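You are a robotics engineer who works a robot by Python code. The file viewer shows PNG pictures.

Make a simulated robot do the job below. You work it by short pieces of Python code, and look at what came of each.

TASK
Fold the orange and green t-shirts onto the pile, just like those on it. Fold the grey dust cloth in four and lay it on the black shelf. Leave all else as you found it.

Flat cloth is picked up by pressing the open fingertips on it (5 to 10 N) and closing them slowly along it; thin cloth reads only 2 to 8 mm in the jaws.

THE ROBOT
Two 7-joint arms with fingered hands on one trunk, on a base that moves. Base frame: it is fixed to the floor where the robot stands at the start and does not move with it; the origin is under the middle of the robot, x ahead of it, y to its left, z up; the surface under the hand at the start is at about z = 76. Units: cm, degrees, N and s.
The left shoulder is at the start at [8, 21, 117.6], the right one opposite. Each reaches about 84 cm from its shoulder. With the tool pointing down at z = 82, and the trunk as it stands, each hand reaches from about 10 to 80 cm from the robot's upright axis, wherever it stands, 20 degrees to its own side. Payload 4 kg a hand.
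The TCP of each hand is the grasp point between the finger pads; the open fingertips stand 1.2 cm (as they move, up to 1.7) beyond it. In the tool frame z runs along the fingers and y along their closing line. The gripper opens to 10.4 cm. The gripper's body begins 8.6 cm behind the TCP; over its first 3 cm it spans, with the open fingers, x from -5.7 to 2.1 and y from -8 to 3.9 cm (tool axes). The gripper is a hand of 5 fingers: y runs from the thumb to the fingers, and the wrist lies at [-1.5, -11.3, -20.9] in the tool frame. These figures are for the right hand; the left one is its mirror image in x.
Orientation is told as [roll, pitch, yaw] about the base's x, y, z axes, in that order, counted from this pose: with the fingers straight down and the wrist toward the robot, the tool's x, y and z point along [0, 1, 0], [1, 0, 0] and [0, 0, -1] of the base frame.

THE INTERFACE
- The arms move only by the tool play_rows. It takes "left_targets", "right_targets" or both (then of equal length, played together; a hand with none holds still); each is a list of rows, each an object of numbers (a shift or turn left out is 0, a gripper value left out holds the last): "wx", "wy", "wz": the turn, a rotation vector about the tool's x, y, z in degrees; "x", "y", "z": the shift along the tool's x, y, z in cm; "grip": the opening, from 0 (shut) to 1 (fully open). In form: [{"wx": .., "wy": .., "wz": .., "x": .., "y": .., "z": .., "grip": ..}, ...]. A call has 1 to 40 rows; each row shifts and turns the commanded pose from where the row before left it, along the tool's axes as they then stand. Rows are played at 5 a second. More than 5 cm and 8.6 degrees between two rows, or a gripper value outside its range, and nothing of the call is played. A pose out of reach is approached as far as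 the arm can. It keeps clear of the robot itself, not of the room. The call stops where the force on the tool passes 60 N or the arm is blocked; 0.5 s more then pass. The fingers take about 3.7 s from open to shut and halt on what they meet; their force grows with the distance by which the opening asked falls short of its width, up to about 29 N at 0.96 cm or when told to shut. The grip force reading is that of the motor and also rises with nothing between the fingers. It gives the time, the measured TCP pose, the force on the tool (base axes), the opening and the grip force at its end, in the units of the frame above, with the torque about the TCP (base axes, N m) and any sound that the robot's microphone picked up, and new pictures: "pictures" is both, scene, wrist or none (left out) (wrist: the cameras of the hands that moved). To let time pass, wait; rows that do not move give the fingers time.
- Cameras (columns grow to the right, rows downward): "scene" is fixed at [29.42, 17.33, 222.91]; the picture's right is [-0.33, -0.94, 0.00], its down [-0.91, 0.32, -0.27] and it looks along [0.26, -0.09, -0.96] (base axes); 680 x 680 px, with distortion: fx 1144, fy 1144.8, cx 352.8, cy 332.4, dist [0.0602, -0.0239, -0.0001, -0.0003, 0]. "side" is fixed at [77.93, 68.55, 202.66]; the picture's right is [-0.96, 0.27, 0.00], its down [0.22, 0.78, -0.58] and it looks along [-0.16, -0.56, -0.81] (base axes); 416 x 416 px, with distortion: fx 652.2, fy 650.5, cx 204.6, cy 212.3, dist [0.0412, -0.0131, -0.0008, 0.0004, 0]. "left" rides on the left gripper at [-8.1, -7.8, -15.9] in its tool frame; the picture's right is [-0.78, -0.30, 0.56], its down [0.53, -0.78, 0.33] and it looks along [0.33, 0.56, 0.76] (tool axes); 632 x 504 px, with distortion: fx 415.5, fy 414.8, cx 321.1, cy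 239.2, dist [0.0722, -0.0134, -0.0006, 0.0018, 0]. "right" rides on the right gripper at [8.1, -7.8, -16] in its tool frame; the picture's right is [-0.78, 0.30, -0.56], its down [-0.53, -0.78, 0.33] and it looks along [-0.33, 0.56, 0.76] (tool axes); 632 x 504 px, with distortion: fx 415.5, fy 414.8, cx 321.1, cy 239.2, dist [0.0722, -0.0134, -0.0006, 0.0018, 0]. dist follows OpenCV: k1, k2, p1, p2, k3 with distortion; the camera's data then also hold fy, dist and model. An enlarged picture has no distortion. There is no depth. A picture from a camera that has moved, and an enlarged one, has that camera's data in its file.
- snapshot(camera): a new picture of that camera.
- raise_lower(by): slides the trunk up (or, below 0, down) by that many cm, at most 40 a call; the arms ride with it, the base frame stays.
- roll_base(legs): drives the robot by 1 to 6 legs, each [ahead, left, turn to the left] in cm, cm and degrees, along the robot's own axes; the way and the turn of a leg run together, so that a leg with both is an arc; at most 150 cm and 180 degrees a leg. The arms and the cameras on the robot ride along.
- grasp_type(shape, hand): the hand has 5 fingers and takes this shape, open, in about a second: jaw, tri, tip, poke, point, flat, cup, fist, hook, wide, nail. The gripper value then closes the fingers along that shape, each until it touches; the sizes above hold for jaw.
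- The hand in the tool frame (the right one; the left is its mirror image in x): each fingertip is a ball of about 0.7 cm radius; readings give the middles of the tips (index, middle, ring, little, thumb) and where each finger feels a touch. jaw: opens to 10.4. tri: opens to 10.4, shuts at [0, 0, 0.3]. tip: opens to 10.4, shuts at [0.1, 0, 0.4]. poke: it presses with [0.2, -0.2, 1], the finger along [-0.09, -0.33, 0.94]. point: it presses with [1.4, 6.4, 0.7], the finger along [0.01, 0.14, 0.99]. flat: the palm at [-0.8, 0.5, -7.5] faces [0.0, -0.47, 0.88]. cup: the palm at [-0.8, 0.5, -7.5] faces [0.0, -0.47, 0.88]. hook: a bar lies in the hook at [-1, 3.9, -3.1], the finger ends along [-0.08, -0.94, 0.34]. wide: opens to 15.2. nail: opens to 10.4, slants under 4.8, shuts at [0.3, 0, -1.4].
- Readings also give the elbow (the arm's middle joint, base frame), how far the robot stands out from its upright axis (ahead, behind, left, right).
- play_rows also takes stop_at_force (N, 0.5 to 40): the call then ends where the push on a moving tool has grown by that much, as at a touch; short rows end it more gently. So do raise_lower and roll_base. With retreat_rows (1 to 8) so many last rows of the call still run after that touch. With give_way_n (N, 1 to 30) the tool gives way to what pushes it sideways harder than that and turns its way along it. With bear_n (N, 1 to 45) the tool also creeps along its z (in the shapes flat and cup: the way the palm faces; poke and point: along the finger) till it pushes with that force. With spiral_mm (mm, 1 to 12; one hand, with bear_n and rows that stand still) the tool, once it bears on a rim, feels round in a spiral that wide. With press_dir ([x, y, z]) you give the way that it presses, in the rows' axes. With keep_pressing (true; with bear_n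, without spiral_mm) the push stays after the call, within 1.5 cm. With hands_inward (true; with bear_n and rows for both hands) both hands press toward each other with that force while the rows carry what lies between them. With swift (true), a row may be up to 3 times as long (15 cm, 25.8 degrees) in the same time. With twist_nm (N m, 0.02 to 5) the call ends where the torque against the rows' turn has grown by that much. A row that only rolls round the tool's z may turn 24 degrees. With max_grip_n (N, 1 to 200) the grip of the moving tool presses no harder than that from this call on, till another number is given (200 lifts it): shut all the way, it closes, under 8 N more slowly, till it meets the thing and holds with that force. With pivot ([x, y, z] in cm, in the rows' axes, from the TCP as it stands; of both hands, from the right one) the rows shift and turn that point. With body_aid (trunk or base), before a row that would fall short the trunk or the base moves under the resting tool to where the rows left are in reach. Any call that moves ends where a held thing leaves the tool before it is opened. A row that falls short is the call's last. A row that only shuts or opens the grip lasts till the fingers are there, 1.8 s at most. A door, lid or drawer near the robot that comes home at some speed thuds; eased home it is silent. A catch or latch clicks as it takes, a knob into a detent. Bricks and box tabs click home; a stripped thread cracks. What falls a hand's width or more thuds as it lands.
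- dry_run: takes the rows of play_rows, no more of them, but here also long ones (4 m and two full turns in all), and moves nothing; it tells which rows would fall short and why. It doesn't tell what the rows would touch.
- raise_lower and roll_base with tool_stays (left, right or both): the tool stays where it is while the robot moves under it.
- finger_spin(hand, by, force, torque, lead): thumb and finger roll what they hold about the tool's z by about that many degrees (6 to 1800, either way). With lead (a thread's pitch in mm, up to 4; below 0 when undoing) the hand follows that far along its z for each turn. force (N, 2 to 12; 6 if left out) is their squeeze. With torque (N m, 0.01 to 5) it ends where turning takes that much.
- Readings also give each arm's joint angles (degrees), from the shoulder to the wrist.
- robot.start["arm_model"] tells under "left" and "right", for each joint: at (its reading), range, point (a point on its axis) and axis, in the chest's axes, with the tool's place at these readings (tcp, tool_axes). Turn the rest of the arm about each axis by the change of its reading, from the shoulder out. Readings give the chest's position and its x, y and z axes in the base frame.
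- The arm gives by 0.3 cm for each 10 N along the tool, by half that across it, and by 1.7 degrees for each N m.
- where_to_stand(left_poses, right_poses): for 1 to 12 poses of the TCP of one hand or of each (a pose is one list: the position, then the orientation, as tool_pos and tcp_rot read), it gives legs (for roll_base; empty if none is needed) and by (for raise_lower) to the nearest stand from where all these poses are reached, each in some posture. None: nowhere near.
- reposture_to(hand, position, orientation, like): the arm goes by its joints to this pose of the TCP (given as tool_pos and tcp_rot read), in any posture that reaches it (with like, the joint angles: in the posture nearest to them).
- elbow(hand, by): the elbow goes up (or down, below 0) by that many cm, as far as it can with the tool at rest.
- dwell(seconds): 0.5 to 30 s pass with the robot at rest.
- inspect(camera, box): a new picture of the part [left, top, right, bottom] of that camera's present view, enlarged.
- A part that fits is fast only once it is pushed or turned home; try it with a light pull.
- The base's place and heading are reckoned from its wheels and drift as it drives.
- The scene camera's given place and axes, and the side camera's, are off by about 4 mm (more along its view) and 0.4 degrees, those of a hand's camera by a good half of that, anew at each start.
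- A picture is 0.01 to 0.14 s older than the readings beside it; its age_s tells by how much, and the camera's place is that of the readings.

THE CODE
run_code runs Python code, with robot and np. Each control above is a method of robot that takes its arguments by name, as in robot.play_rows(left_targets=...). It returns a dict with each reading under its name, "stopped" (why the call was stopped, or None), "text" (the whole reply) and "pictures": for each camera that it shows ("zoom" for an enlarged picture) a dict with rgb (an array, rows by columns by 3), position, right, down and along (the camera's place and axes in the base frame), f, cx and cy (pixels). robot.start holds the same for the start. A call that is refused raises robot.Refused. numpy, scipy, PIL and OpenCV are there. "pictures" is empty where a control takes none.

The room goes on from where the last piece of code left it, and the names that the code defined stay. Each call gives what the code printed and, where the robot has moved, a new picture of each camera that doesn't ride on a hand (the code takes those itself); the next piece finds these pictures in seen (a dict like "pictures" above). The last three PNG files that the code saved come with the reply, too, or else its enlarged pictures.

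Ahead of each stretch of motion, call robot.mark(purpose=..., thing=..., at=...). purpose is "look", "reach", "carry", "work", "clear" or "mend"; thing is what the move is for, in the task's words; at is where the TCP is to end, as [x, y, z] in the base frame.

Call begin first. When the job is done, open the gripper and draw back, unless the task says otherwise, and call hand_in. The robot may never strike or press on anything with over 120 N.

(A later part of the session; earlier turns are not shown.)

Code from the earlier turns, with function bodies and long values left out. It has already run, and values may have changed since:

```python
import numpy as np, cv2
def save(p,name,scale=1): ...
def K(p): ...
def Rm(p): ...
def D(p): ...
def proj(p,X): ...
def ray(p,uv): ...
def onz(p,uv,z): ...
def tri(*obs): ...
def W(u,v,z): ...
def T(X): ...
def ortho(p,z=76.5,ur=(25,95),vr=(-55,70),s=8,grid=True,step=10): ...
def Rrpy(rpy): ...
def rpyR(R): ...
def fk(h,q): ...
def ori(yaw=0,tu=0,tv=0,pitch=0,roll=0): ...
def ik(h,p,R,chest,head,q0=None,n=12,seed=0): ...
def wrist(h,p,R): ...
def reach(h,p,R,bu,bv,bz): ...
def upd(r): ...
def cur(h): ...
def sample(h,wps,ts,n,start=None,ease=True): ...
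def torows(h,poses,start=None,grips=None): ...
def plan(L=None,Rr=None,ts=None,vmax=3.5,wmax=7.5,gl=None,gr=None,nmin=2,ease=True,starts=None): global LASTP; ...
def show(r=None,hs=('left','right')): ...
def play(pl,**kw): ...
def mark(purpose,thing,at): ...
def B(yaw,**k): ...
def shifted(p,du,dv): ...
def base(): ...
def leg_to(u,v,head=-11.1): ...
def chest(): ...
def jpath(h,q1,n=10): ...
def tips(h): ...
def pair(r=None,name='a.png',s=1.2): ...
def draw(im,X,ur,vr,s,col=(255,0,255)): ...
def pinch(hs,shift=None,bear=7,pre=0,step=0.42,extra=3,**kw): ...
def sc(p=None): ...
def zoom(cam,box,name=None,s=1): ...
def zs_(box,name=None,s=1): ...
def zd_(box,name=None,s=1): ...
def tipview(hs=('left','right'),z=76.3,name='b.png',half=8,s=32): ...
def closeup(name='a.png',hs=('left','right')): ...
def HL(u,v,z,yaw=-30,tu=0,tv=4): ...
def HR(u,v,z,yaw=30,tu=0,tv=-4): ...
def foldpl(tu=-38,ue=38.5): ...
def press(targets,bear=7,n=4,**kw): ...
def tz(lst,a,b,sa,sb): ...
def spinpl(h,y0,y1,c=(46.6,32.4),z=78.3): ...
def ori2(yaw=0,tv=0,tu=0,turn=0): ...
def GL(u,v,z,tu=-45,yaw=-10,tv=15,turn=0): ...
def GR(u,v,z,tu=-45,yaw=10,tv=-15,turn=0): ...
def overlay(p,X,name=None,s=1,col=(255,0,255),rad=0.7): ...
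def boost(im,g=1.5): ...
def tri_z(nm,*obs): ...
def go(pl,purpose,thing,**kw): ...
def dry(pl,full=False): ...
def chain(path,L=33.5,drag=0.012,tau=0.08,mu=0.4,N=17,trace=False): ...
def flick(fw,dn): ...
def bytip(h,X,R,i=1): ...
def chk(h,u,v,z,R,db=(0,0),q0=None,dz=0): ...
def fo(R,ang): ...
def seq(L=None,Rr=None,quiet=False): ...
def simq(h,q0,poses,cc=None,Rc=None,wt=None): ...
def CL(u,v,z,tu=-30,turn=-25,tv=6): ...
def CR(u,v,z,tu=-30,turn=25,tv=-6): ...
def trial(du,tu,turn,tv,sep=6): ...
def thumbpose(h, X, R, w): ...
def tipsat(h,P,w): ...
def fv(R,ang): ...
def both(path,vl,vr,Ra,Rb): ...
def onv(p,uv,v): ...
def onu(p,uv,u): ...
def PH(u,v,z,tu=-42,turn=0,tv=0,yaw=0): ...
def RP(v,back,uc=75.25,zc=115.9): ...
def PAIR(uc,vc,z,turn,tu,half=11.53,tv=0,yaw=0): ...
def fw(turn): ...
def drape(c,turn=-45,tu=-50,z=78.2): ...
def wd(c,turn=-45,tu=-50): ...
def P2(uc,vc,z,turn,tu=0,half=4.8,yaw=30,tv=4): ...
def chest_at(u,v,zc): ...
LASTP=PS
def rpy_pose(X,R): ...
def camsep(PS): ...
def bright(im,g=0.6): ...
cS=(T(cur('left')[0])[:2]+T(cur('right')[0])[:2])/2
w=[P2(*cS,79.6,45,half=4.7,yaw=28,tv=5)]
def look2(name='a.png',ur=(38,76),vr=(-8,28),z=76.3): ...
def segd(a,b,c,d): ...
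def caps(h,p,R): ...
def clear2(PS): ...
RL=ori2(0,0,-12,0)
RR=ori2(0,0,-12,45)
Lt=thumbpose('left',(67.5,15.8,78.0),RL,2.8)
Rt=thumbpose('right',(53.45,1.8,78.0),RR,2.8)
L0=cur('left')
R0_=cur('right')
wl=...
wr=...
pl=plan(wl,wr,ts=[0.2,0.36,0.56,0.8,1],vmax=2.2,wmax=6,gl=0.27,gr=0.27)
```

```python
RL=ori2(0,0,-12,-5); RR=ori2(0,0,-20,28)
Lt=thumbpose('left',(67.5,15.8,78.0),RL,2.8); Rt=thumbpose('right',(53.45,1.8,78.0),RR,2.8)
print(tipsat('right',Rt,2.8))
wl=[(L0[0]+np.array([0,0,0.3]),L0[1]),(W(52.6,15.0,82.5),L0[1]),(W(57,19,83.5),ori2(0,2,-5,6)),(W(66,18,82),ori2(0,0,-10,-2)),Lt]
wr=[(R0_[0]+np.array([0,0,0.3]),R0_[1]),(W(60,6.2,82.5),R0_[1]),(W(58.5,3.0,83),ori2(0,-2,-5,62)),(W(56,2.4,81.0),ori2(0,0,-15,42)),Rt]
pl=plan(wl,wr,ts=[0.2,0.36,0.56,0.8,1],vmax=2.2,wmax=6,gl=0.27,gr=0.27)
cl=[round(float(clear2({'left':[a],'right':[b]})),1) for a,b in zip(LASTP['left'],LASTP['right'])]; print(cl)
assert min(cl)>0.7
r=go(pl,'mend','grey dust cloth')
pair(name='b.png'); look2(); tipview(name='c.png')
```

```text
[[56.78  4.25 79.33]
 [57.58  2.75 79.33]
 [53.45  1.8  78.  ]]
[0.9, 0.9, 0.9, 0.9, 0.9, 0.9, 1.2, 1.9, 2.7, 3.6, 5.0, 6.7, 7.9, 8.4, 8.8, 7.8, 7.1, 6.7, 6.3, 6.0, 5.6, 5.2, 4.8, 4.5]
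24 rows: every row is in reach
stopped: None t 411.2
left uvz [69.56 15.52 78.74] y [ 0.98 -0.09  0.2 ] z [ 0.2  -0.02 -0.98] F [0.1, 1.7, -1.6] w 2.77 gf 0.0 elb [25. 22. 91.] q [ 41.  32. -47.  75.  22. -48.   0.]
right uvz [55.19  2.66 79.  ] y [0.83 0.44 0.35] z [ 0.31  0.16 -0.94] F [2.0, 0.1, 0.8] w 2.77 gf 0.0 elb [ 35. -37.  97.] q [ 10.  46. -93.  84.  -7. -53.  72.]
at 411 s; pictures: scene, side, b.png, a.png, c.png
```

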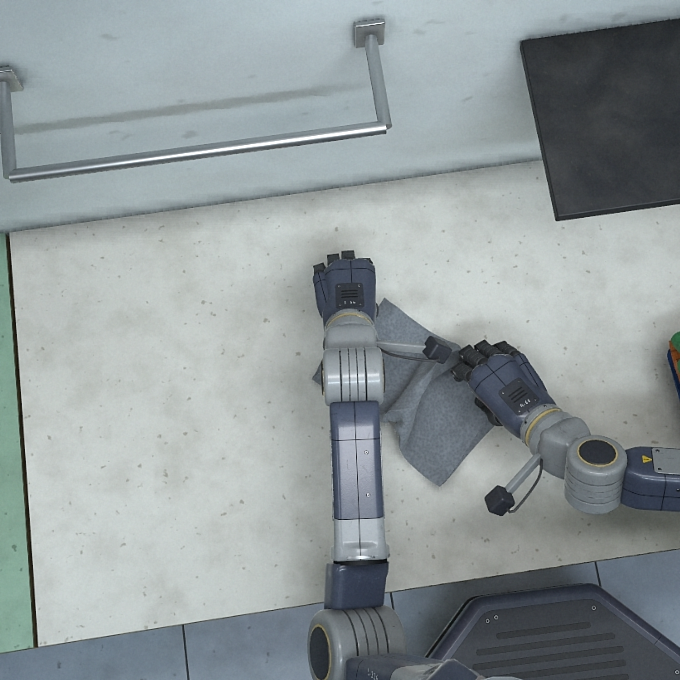

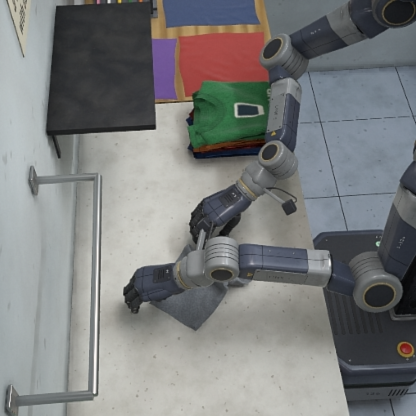

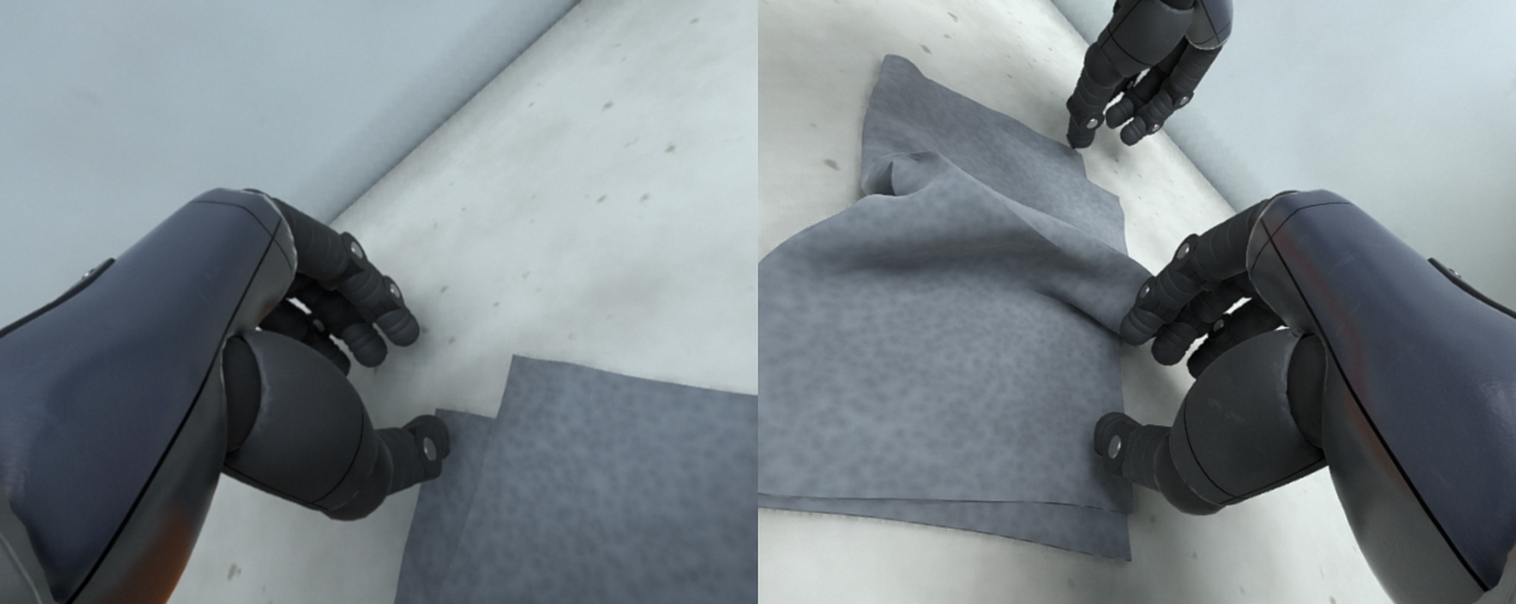

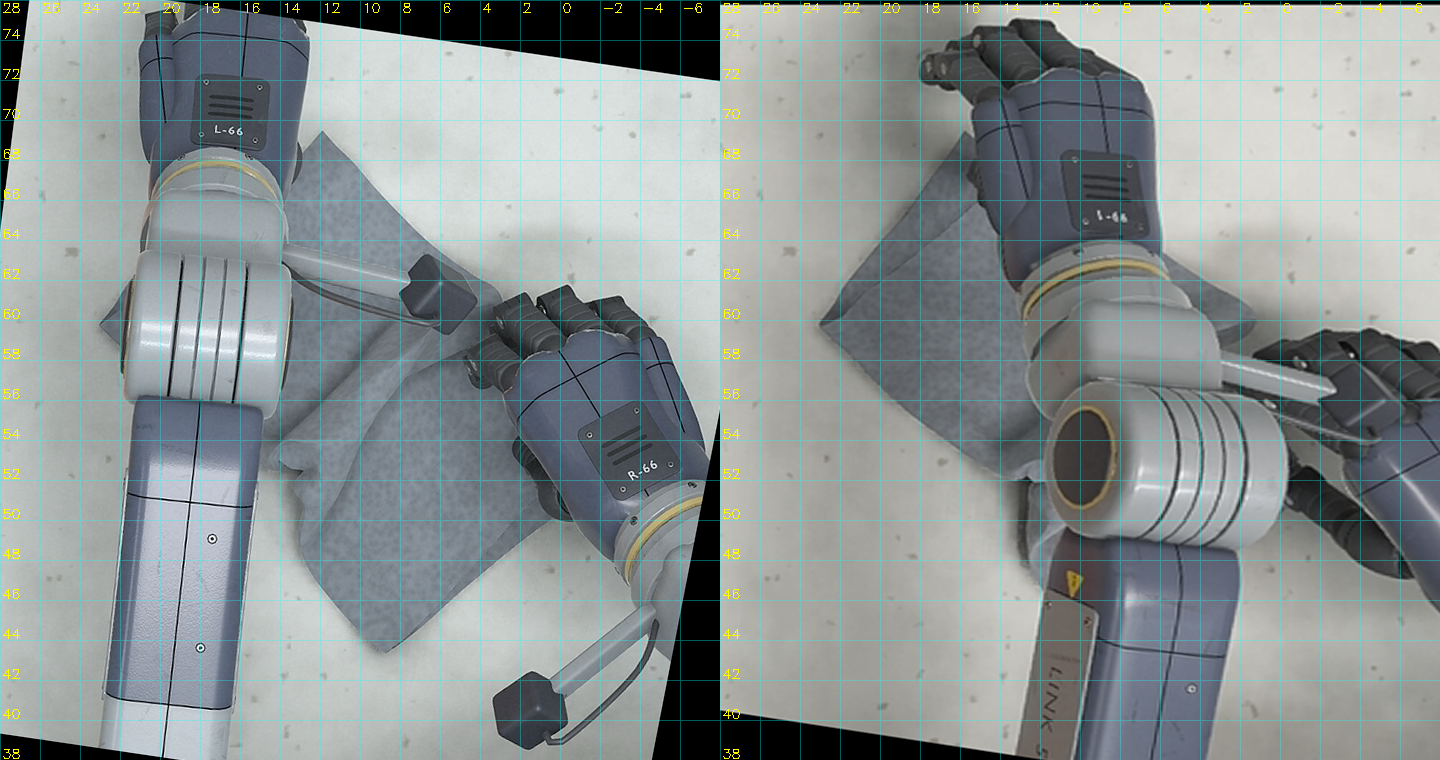

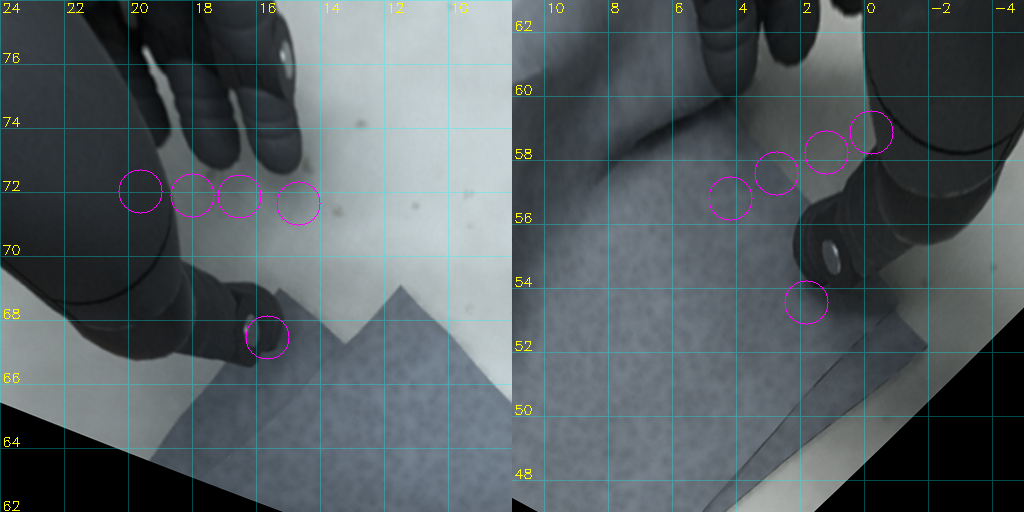

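```python
tl=thumbpose('left',(67.2,15.55,77.05),RL,2.8)[0]; tr=thumbpose('right',(53.45,1.8,77.3),RR,2.8)[0]
mark('mend','grey dust cloth',tr)
r=press({'left':tl,'right':tr},bear=5,n=4)
for h in ('left','right'): print(np.round([T(x) for x in tips(h)],2), r.get(h+'_touch'), r.get(h+'_mean force'))
pair(name='b.png'); tipview(name='c.png')
```

```text
stopped: None t 412.6
left uvz [69.35 15.44 77.66] y [ 0.97 -0.09  0.21] z [ 0.21 -0.01 -0.98] F [-0.2, 2.1, 6.2] w 2.79 gf 0.1 elb [25. 22. 91.] q [ 41.  31. -47.  74.  22. -46.   0.]
right uvz [55.27  2.75 78.1 ] y [0.83 0.44 0.35] z [ 0.3   0.17 -0.94] F [-0.3, -0.6, 6.4] w 2.72 gf 0.1 elb [ 35. -37.  96.] q [  9.  45. -93.  82.  -8. -51.  72.]
[[71.44 14.6  77.71]
 [71.64 16.44 77.75]
 [71.69 17.92 78.13]
 [71.8  19.54 79.38]
 [67.37 15.57 76.9 ]] [None, None, None, None, [-0.25, -2.37, 1.13]] [-1.0, 1.96, 6.82]
[[56.87  4.26 78.52]
 [57.68  2.82 78.42]
 [58.32  1.26 78.87]
 [58.95 -0.14 80.03]
 [53.7   1.8  77.06]] None [0.11, -0.12, 4.79]
at 413 s; pictures: scene, side, b.png, c.png
```

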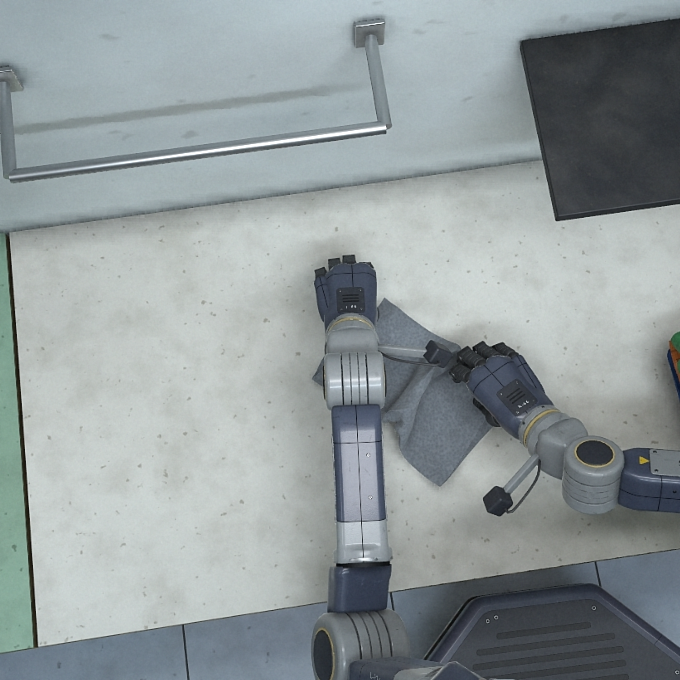

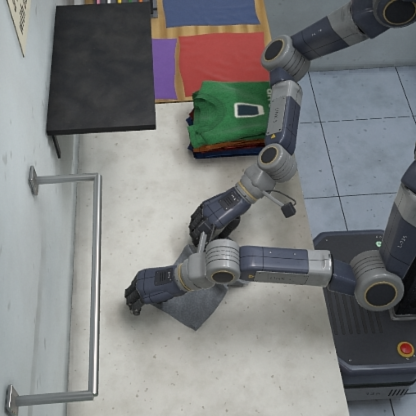

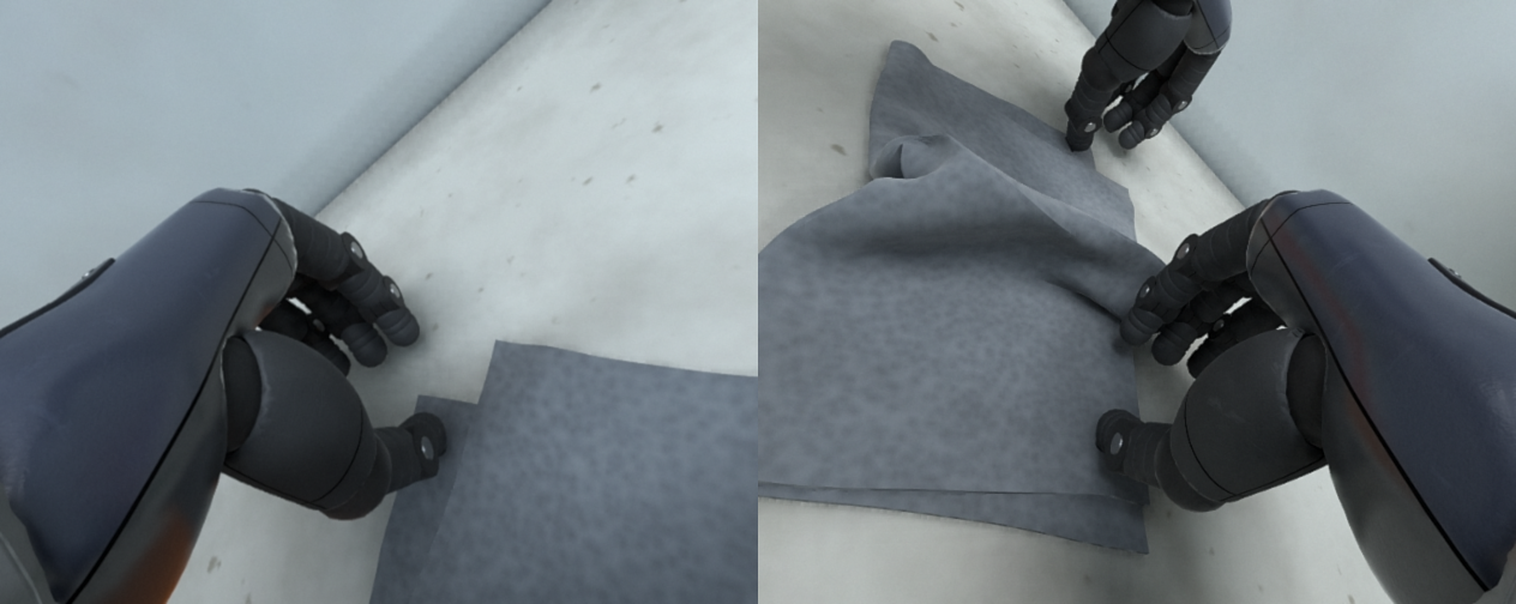

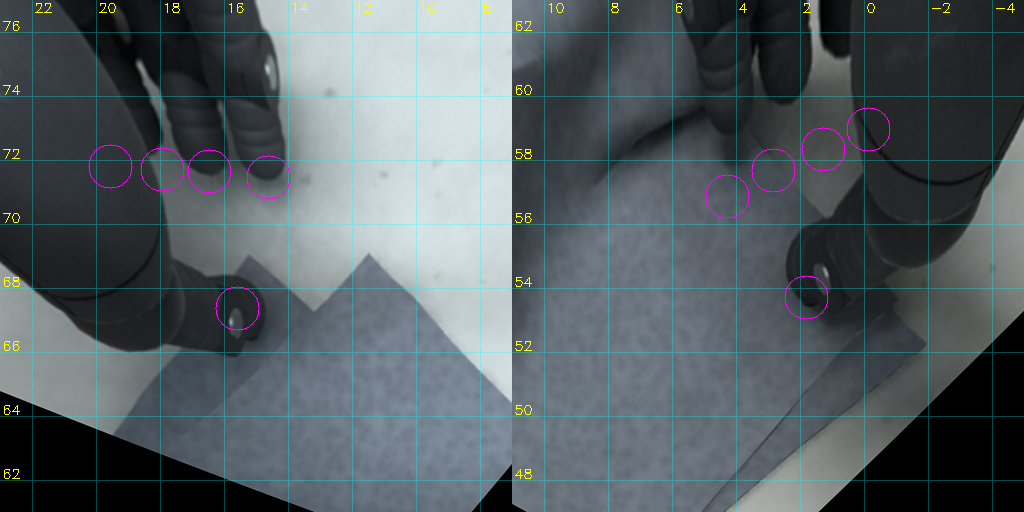

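```python
def slide(h,duv,dz=0.0,step=0.7,**kw):
    p,R=cur(h); D=W(duv[0],duv[1],0)-W(0,0,0); n=max(2,int(np.ceil(np.linalg.norm(D)/step)))
    d=R.T@D/n; rows=[dict(x=float(d[0]),y=float(d[1]),z=float(d[2])) for _ in range(n)]
    e=R.T@np.array([0,0,dz]); 
    for k,x in zip('xyz',e): rows[0][k]+=float(x)
    mark('mend','grey dust cloth',p+D)
    return play({h+'_targets':rows},**kw)
r=slide('right',np.array([-0.713,-0.70])*4.0,dz=0.1)
print(r['left_contact_force'])
pair(name='b.png'); look2(); tipview(name='c.png')
```

```text
stopped: None t 414.2
right uvz [52.53  0.1  78.14] y [0.83 0.44 0.35] z [ 0.31  0.17 -0.94] F [3.5, 1.1, 5.0] w 2.92 gf 0.1 elb [ 32. -39.  95.] q [ 19.  41. -99.  91. -12. -53.  71.]
[0.2, 1.7, 5.8]
at 414 s; pictures: scene, side, b.png, a.png, c.png
```

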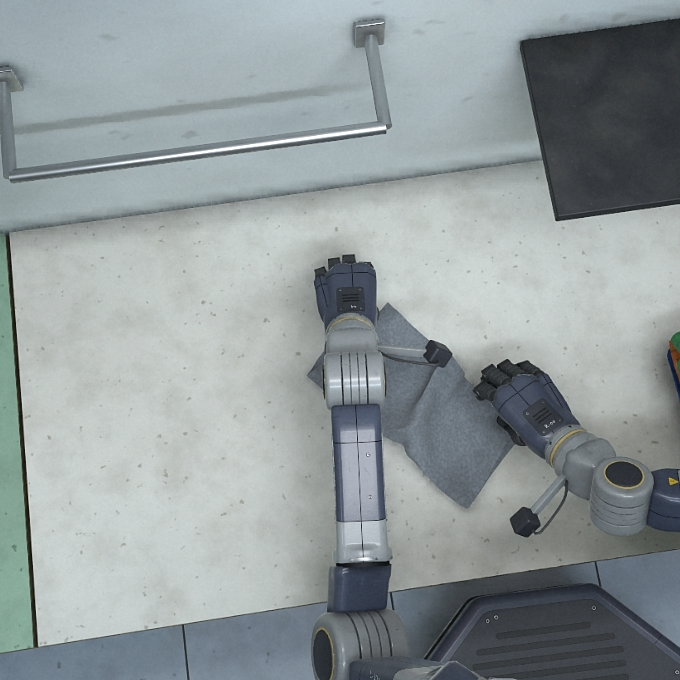

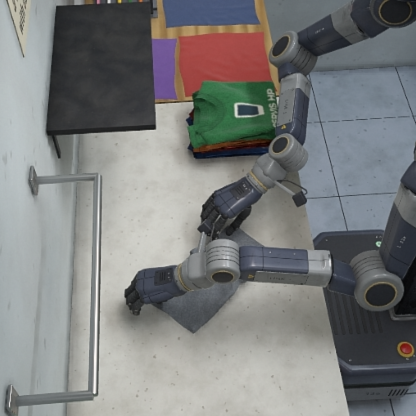

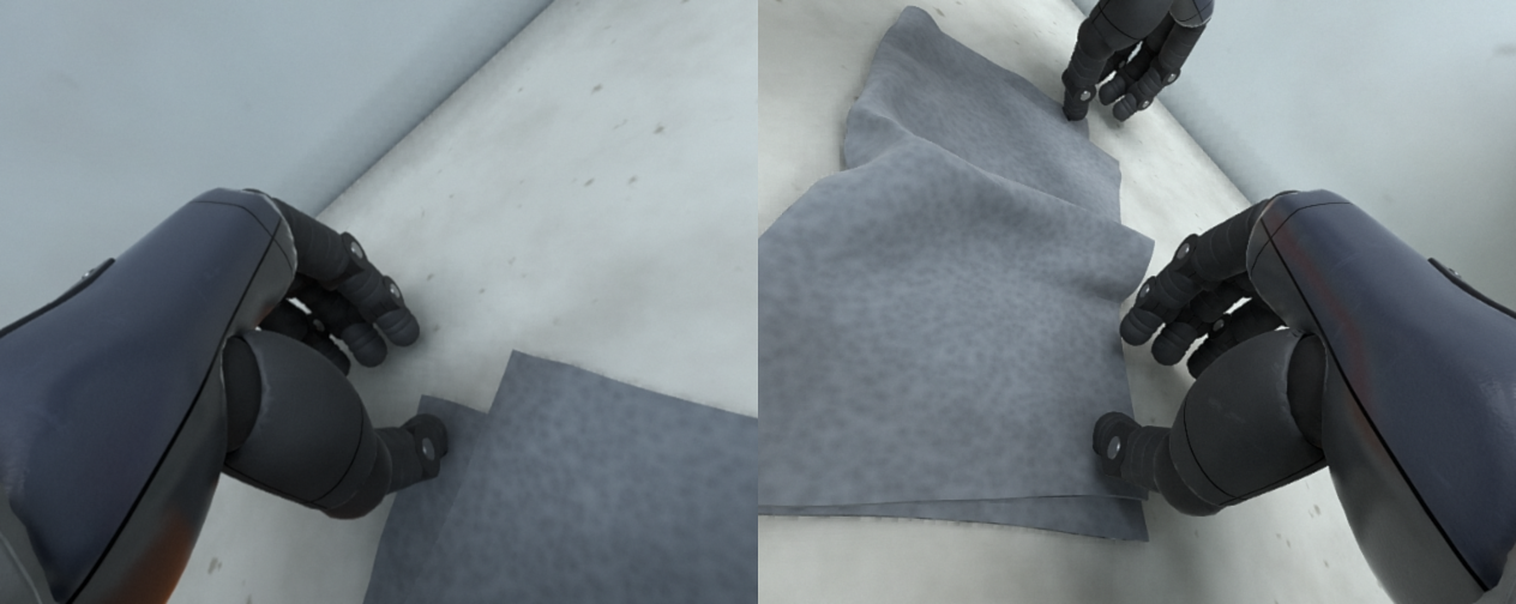

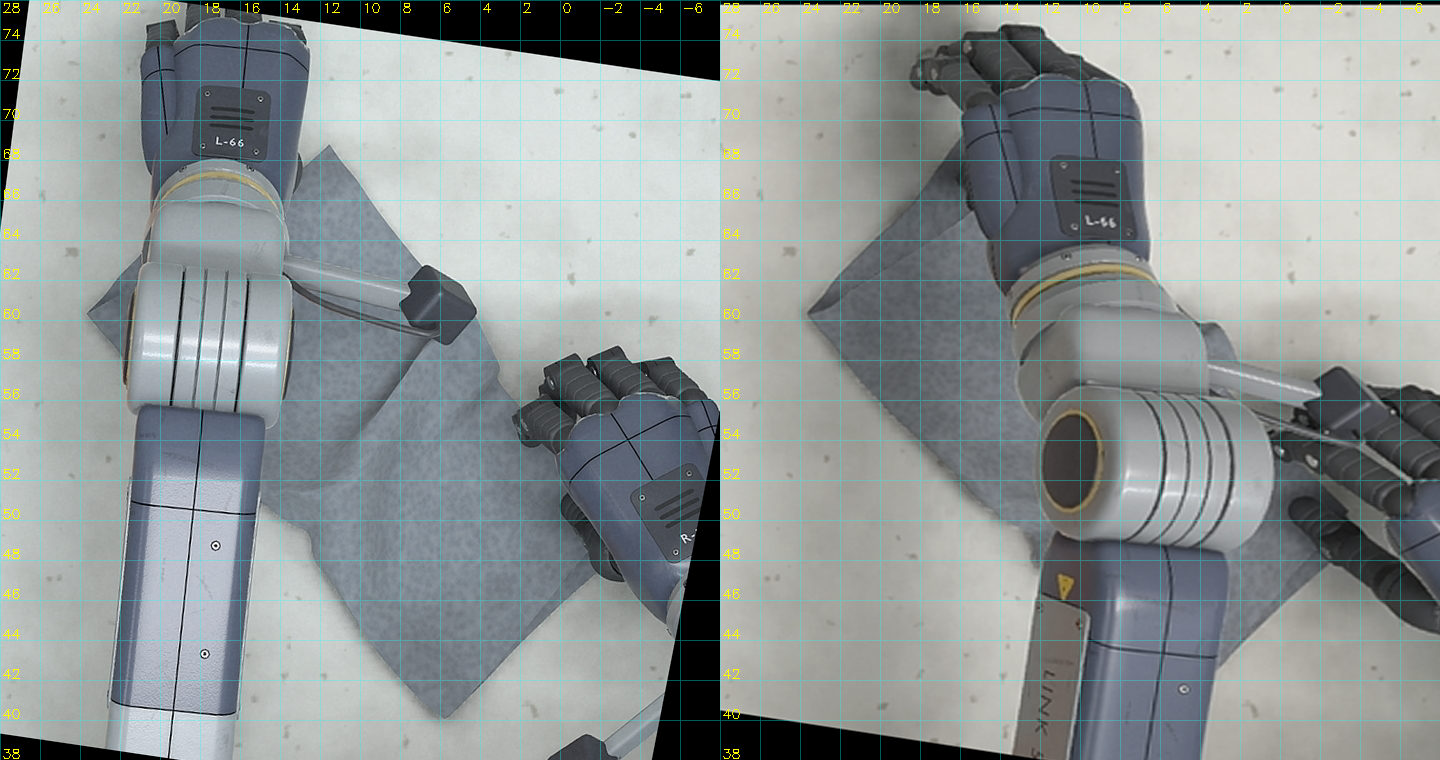

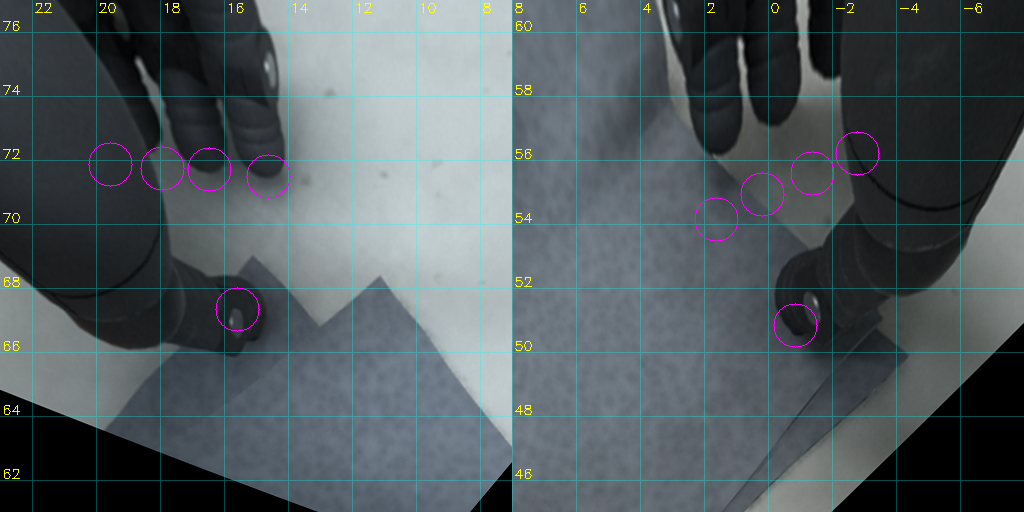

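```python
r=slide('right',np.array([-0.75,-0.66])*1.4,step=0.5)
print(r['left_contact_force'])
pair(name='b.png'); look2(); tipview(name='c.png')
```

```text
stopped: None t 415.3
right uvz [51.47 -0.89 78.15] y [0.83 0.44 0.35] z [ 0.31  0.17 -0.94] F [3.2, 0.8, 3.6] w 2.75 gf 0.1 elb [ 31. -40.  95.] q [  22.   41. -102.   94.  -13.  -54.   71.]
[0.6, 1.5, 5.8]
at 415 s; pictures: scene, side, b.png, a.png, c.png
```

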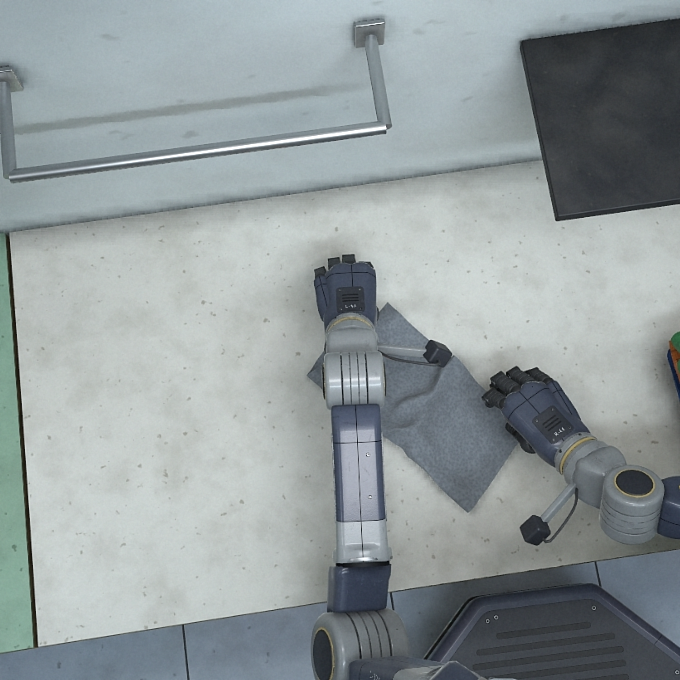

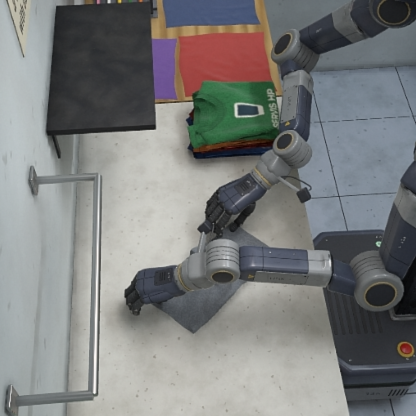

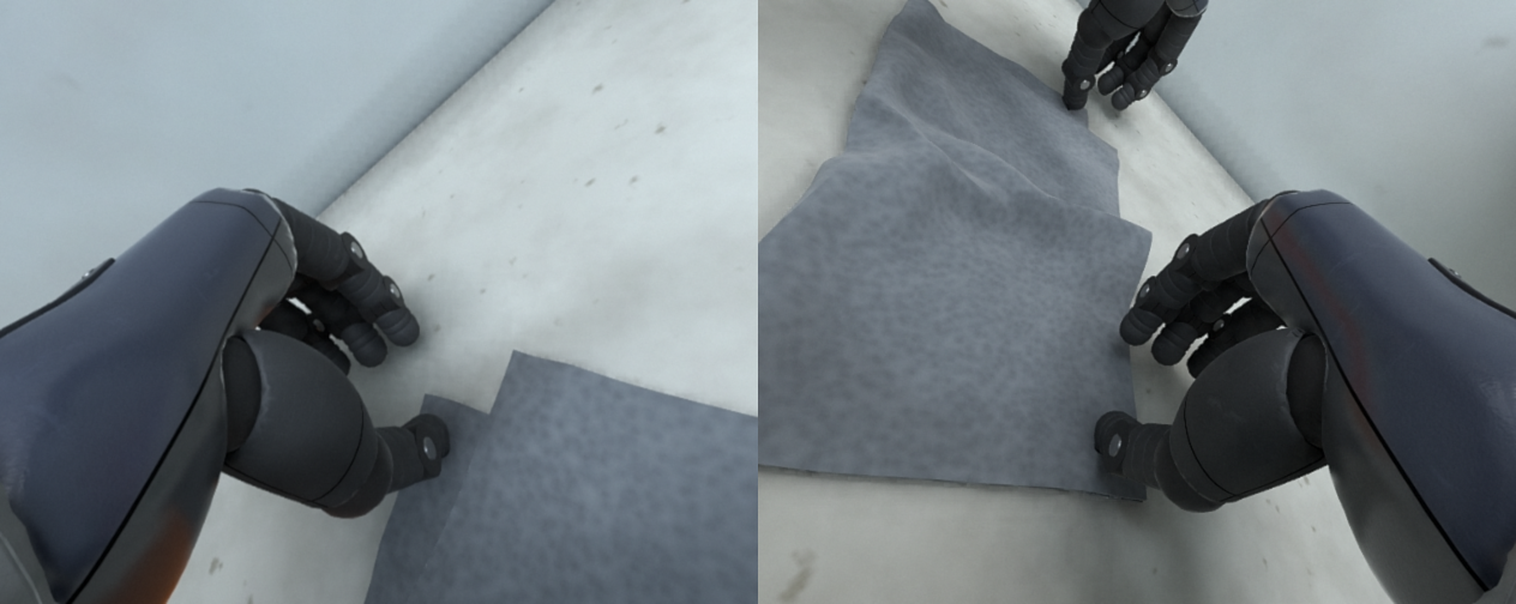

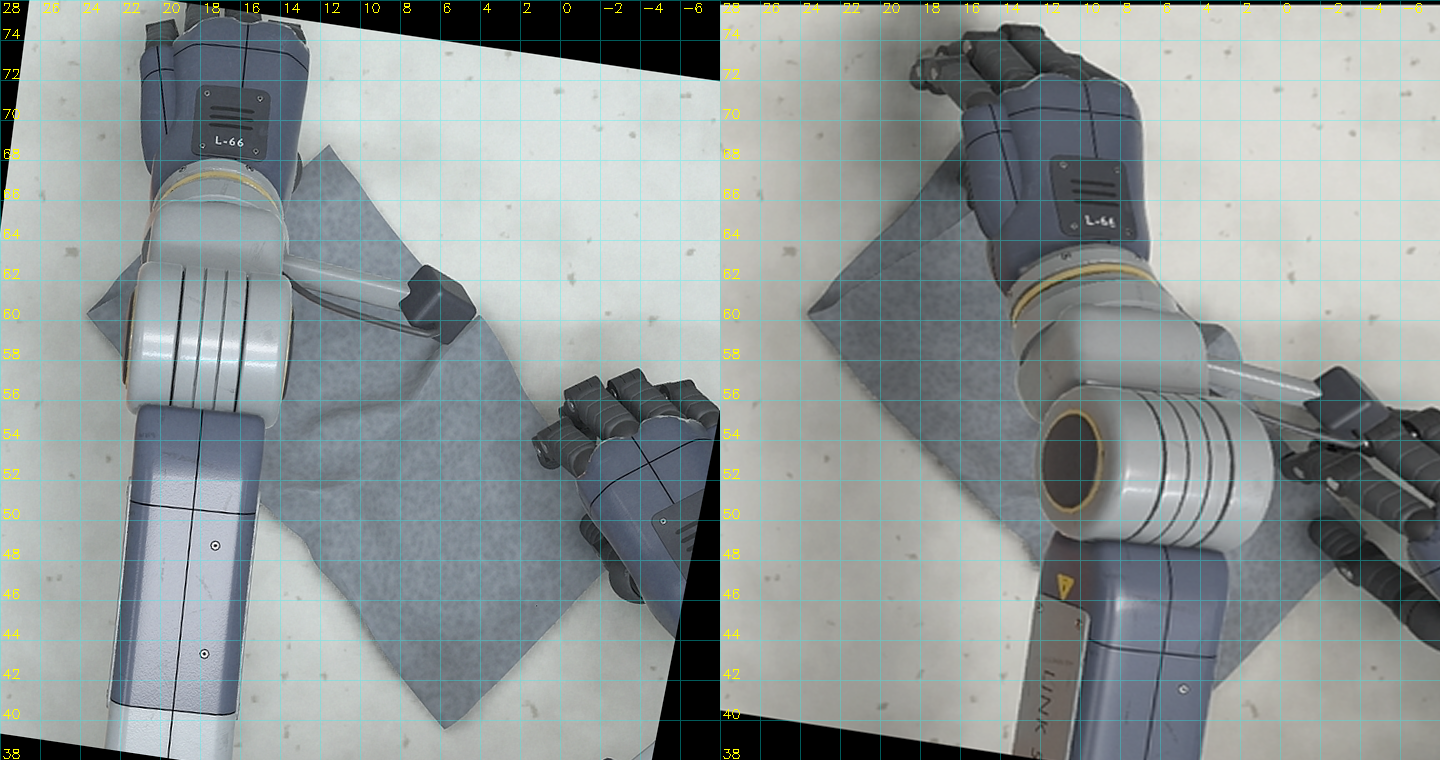

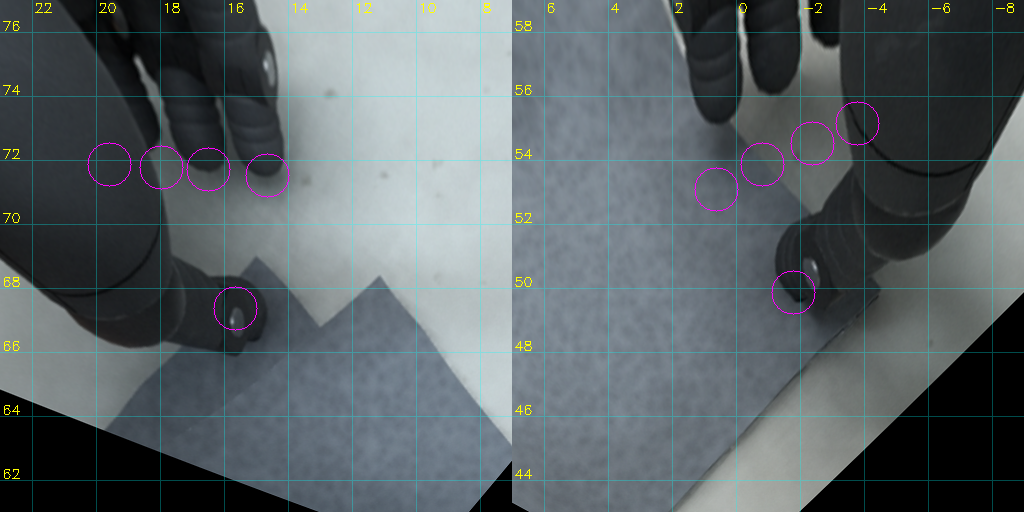

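```python
wl=[thumbpose('left',(67.3,15.2,77.9),RL,2.8),thumbpose('left',(67.1,12.6,78.2),RL,2.8),thumbpose('left',(67.0,11.55,77.5),RL,2.8)]
pl=plan(wl,None,vmax=1.6)
print(min(clear2({'left':[a],'right':[cur('right')]}) for a in LASTP['left']))
r=go(pl,'mend','grey dust cloth')
r=press({'left':thumbpose('left',(66.95,11.55,77.0),RL,2.8)[0]},bear=4.5,n=3)
print(np.round(T(tips('left')[4]),2), r.get('left_touch'), r.get('left_mean force'), r['right_contact_force'])
pair(name='b.png'); tipview(name='c.png')
```

```text
5.519078695664028
4 rows: every row is in reach
stopped: None t 416.5
left uvz [69.06 11.27 77.81] y [ 0.97 -0.09  0.21] z [ 0.21 -0.01 -0.98] F [1.1, 0.4, -1.1] w 2.75 gf 0.0 elb [25. 20. 91.] q [ 36.  29. -47.  76.  15. -48.   8.]
stopped: None t 417.7
left uvz [69.04 11.28 77.64] y [ 0.97 -0.09  0.21] z [ 0.21 -0.02 -0.98] F [0.2, 0.0, 5.7] w 2.86 gf 0.1 elb [25. 20. 91.] q [ 36.  29. -47.  76.  15. -48.   7.]
[67.11 11.47 76.96] [None, None, None, None, [-0.4, -2.41, 1.2]] [0.07, 0.11, 5.05] [2.7, 0.6, 4.2]
at 418 s; pictures: scene, side, b.png, c.png
```

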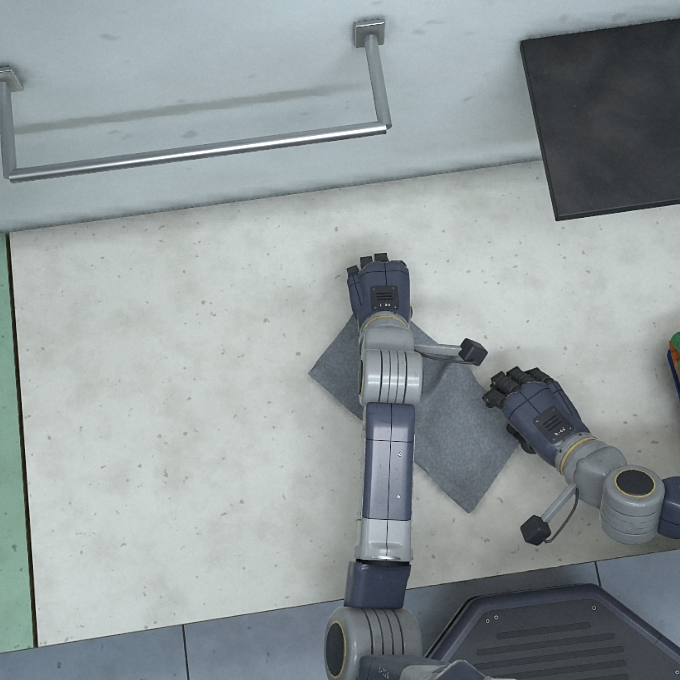

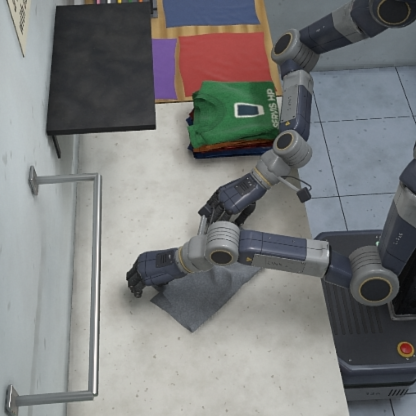

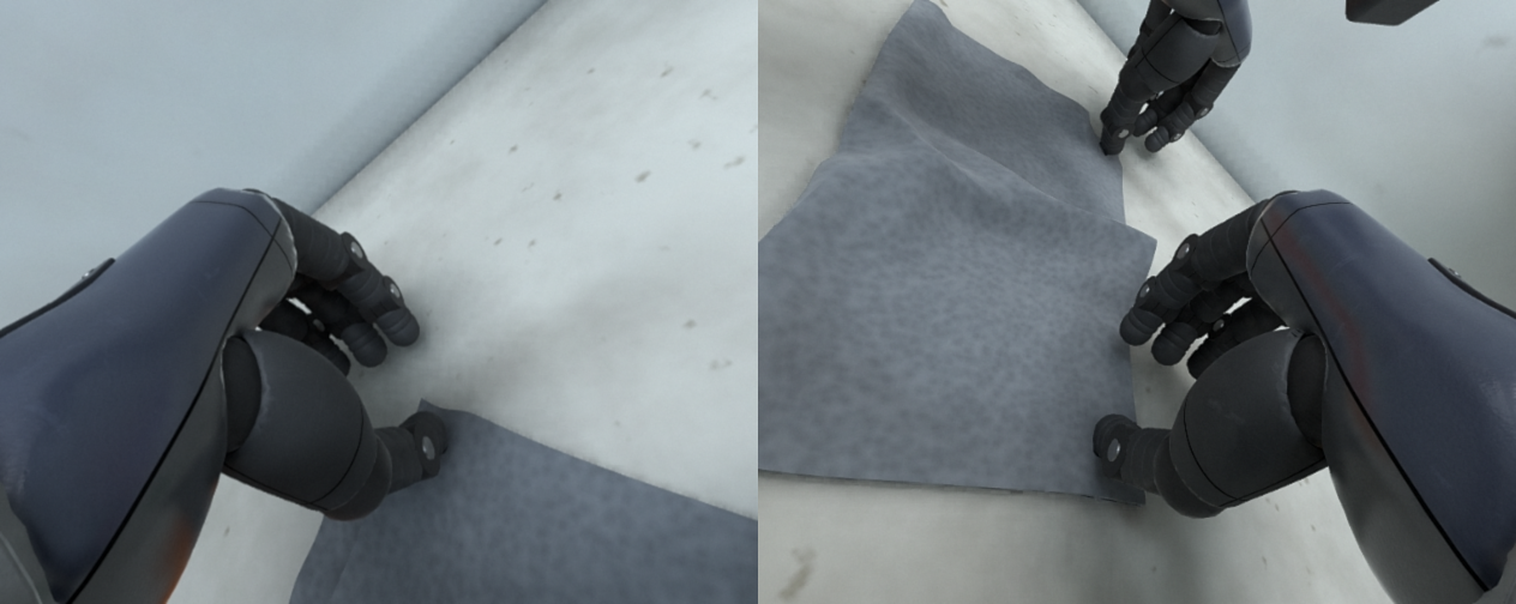

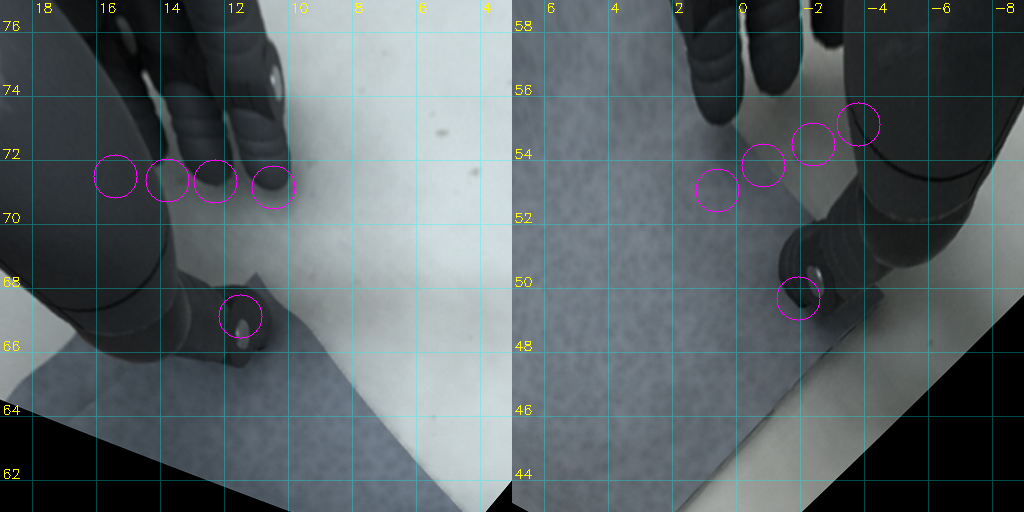

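```python
r=slide('left',np.array([1.6,3.0]),dz=0.08,step=0.6)
print(r['right_contact_force'])
pair(name='b.png'); look2(); tipview(name='c.png')
```

```text
stopped: None t 419.4
left uvz [70.63 14.18 77.76] y [ 0.98 -0.09  0.2 ] z [ 0.2  -0.02 -0.98] F [-2.5, -2.4, 5.2] w 2.9 gf 0.0 elb [26. 21. 92.] q [ 37.  33. -46.  71.  21. -46.   2.]
[2.3, 0.5, 4.3]
at 419 s; pictures: scene, side, b.png, a.png, c.png
```

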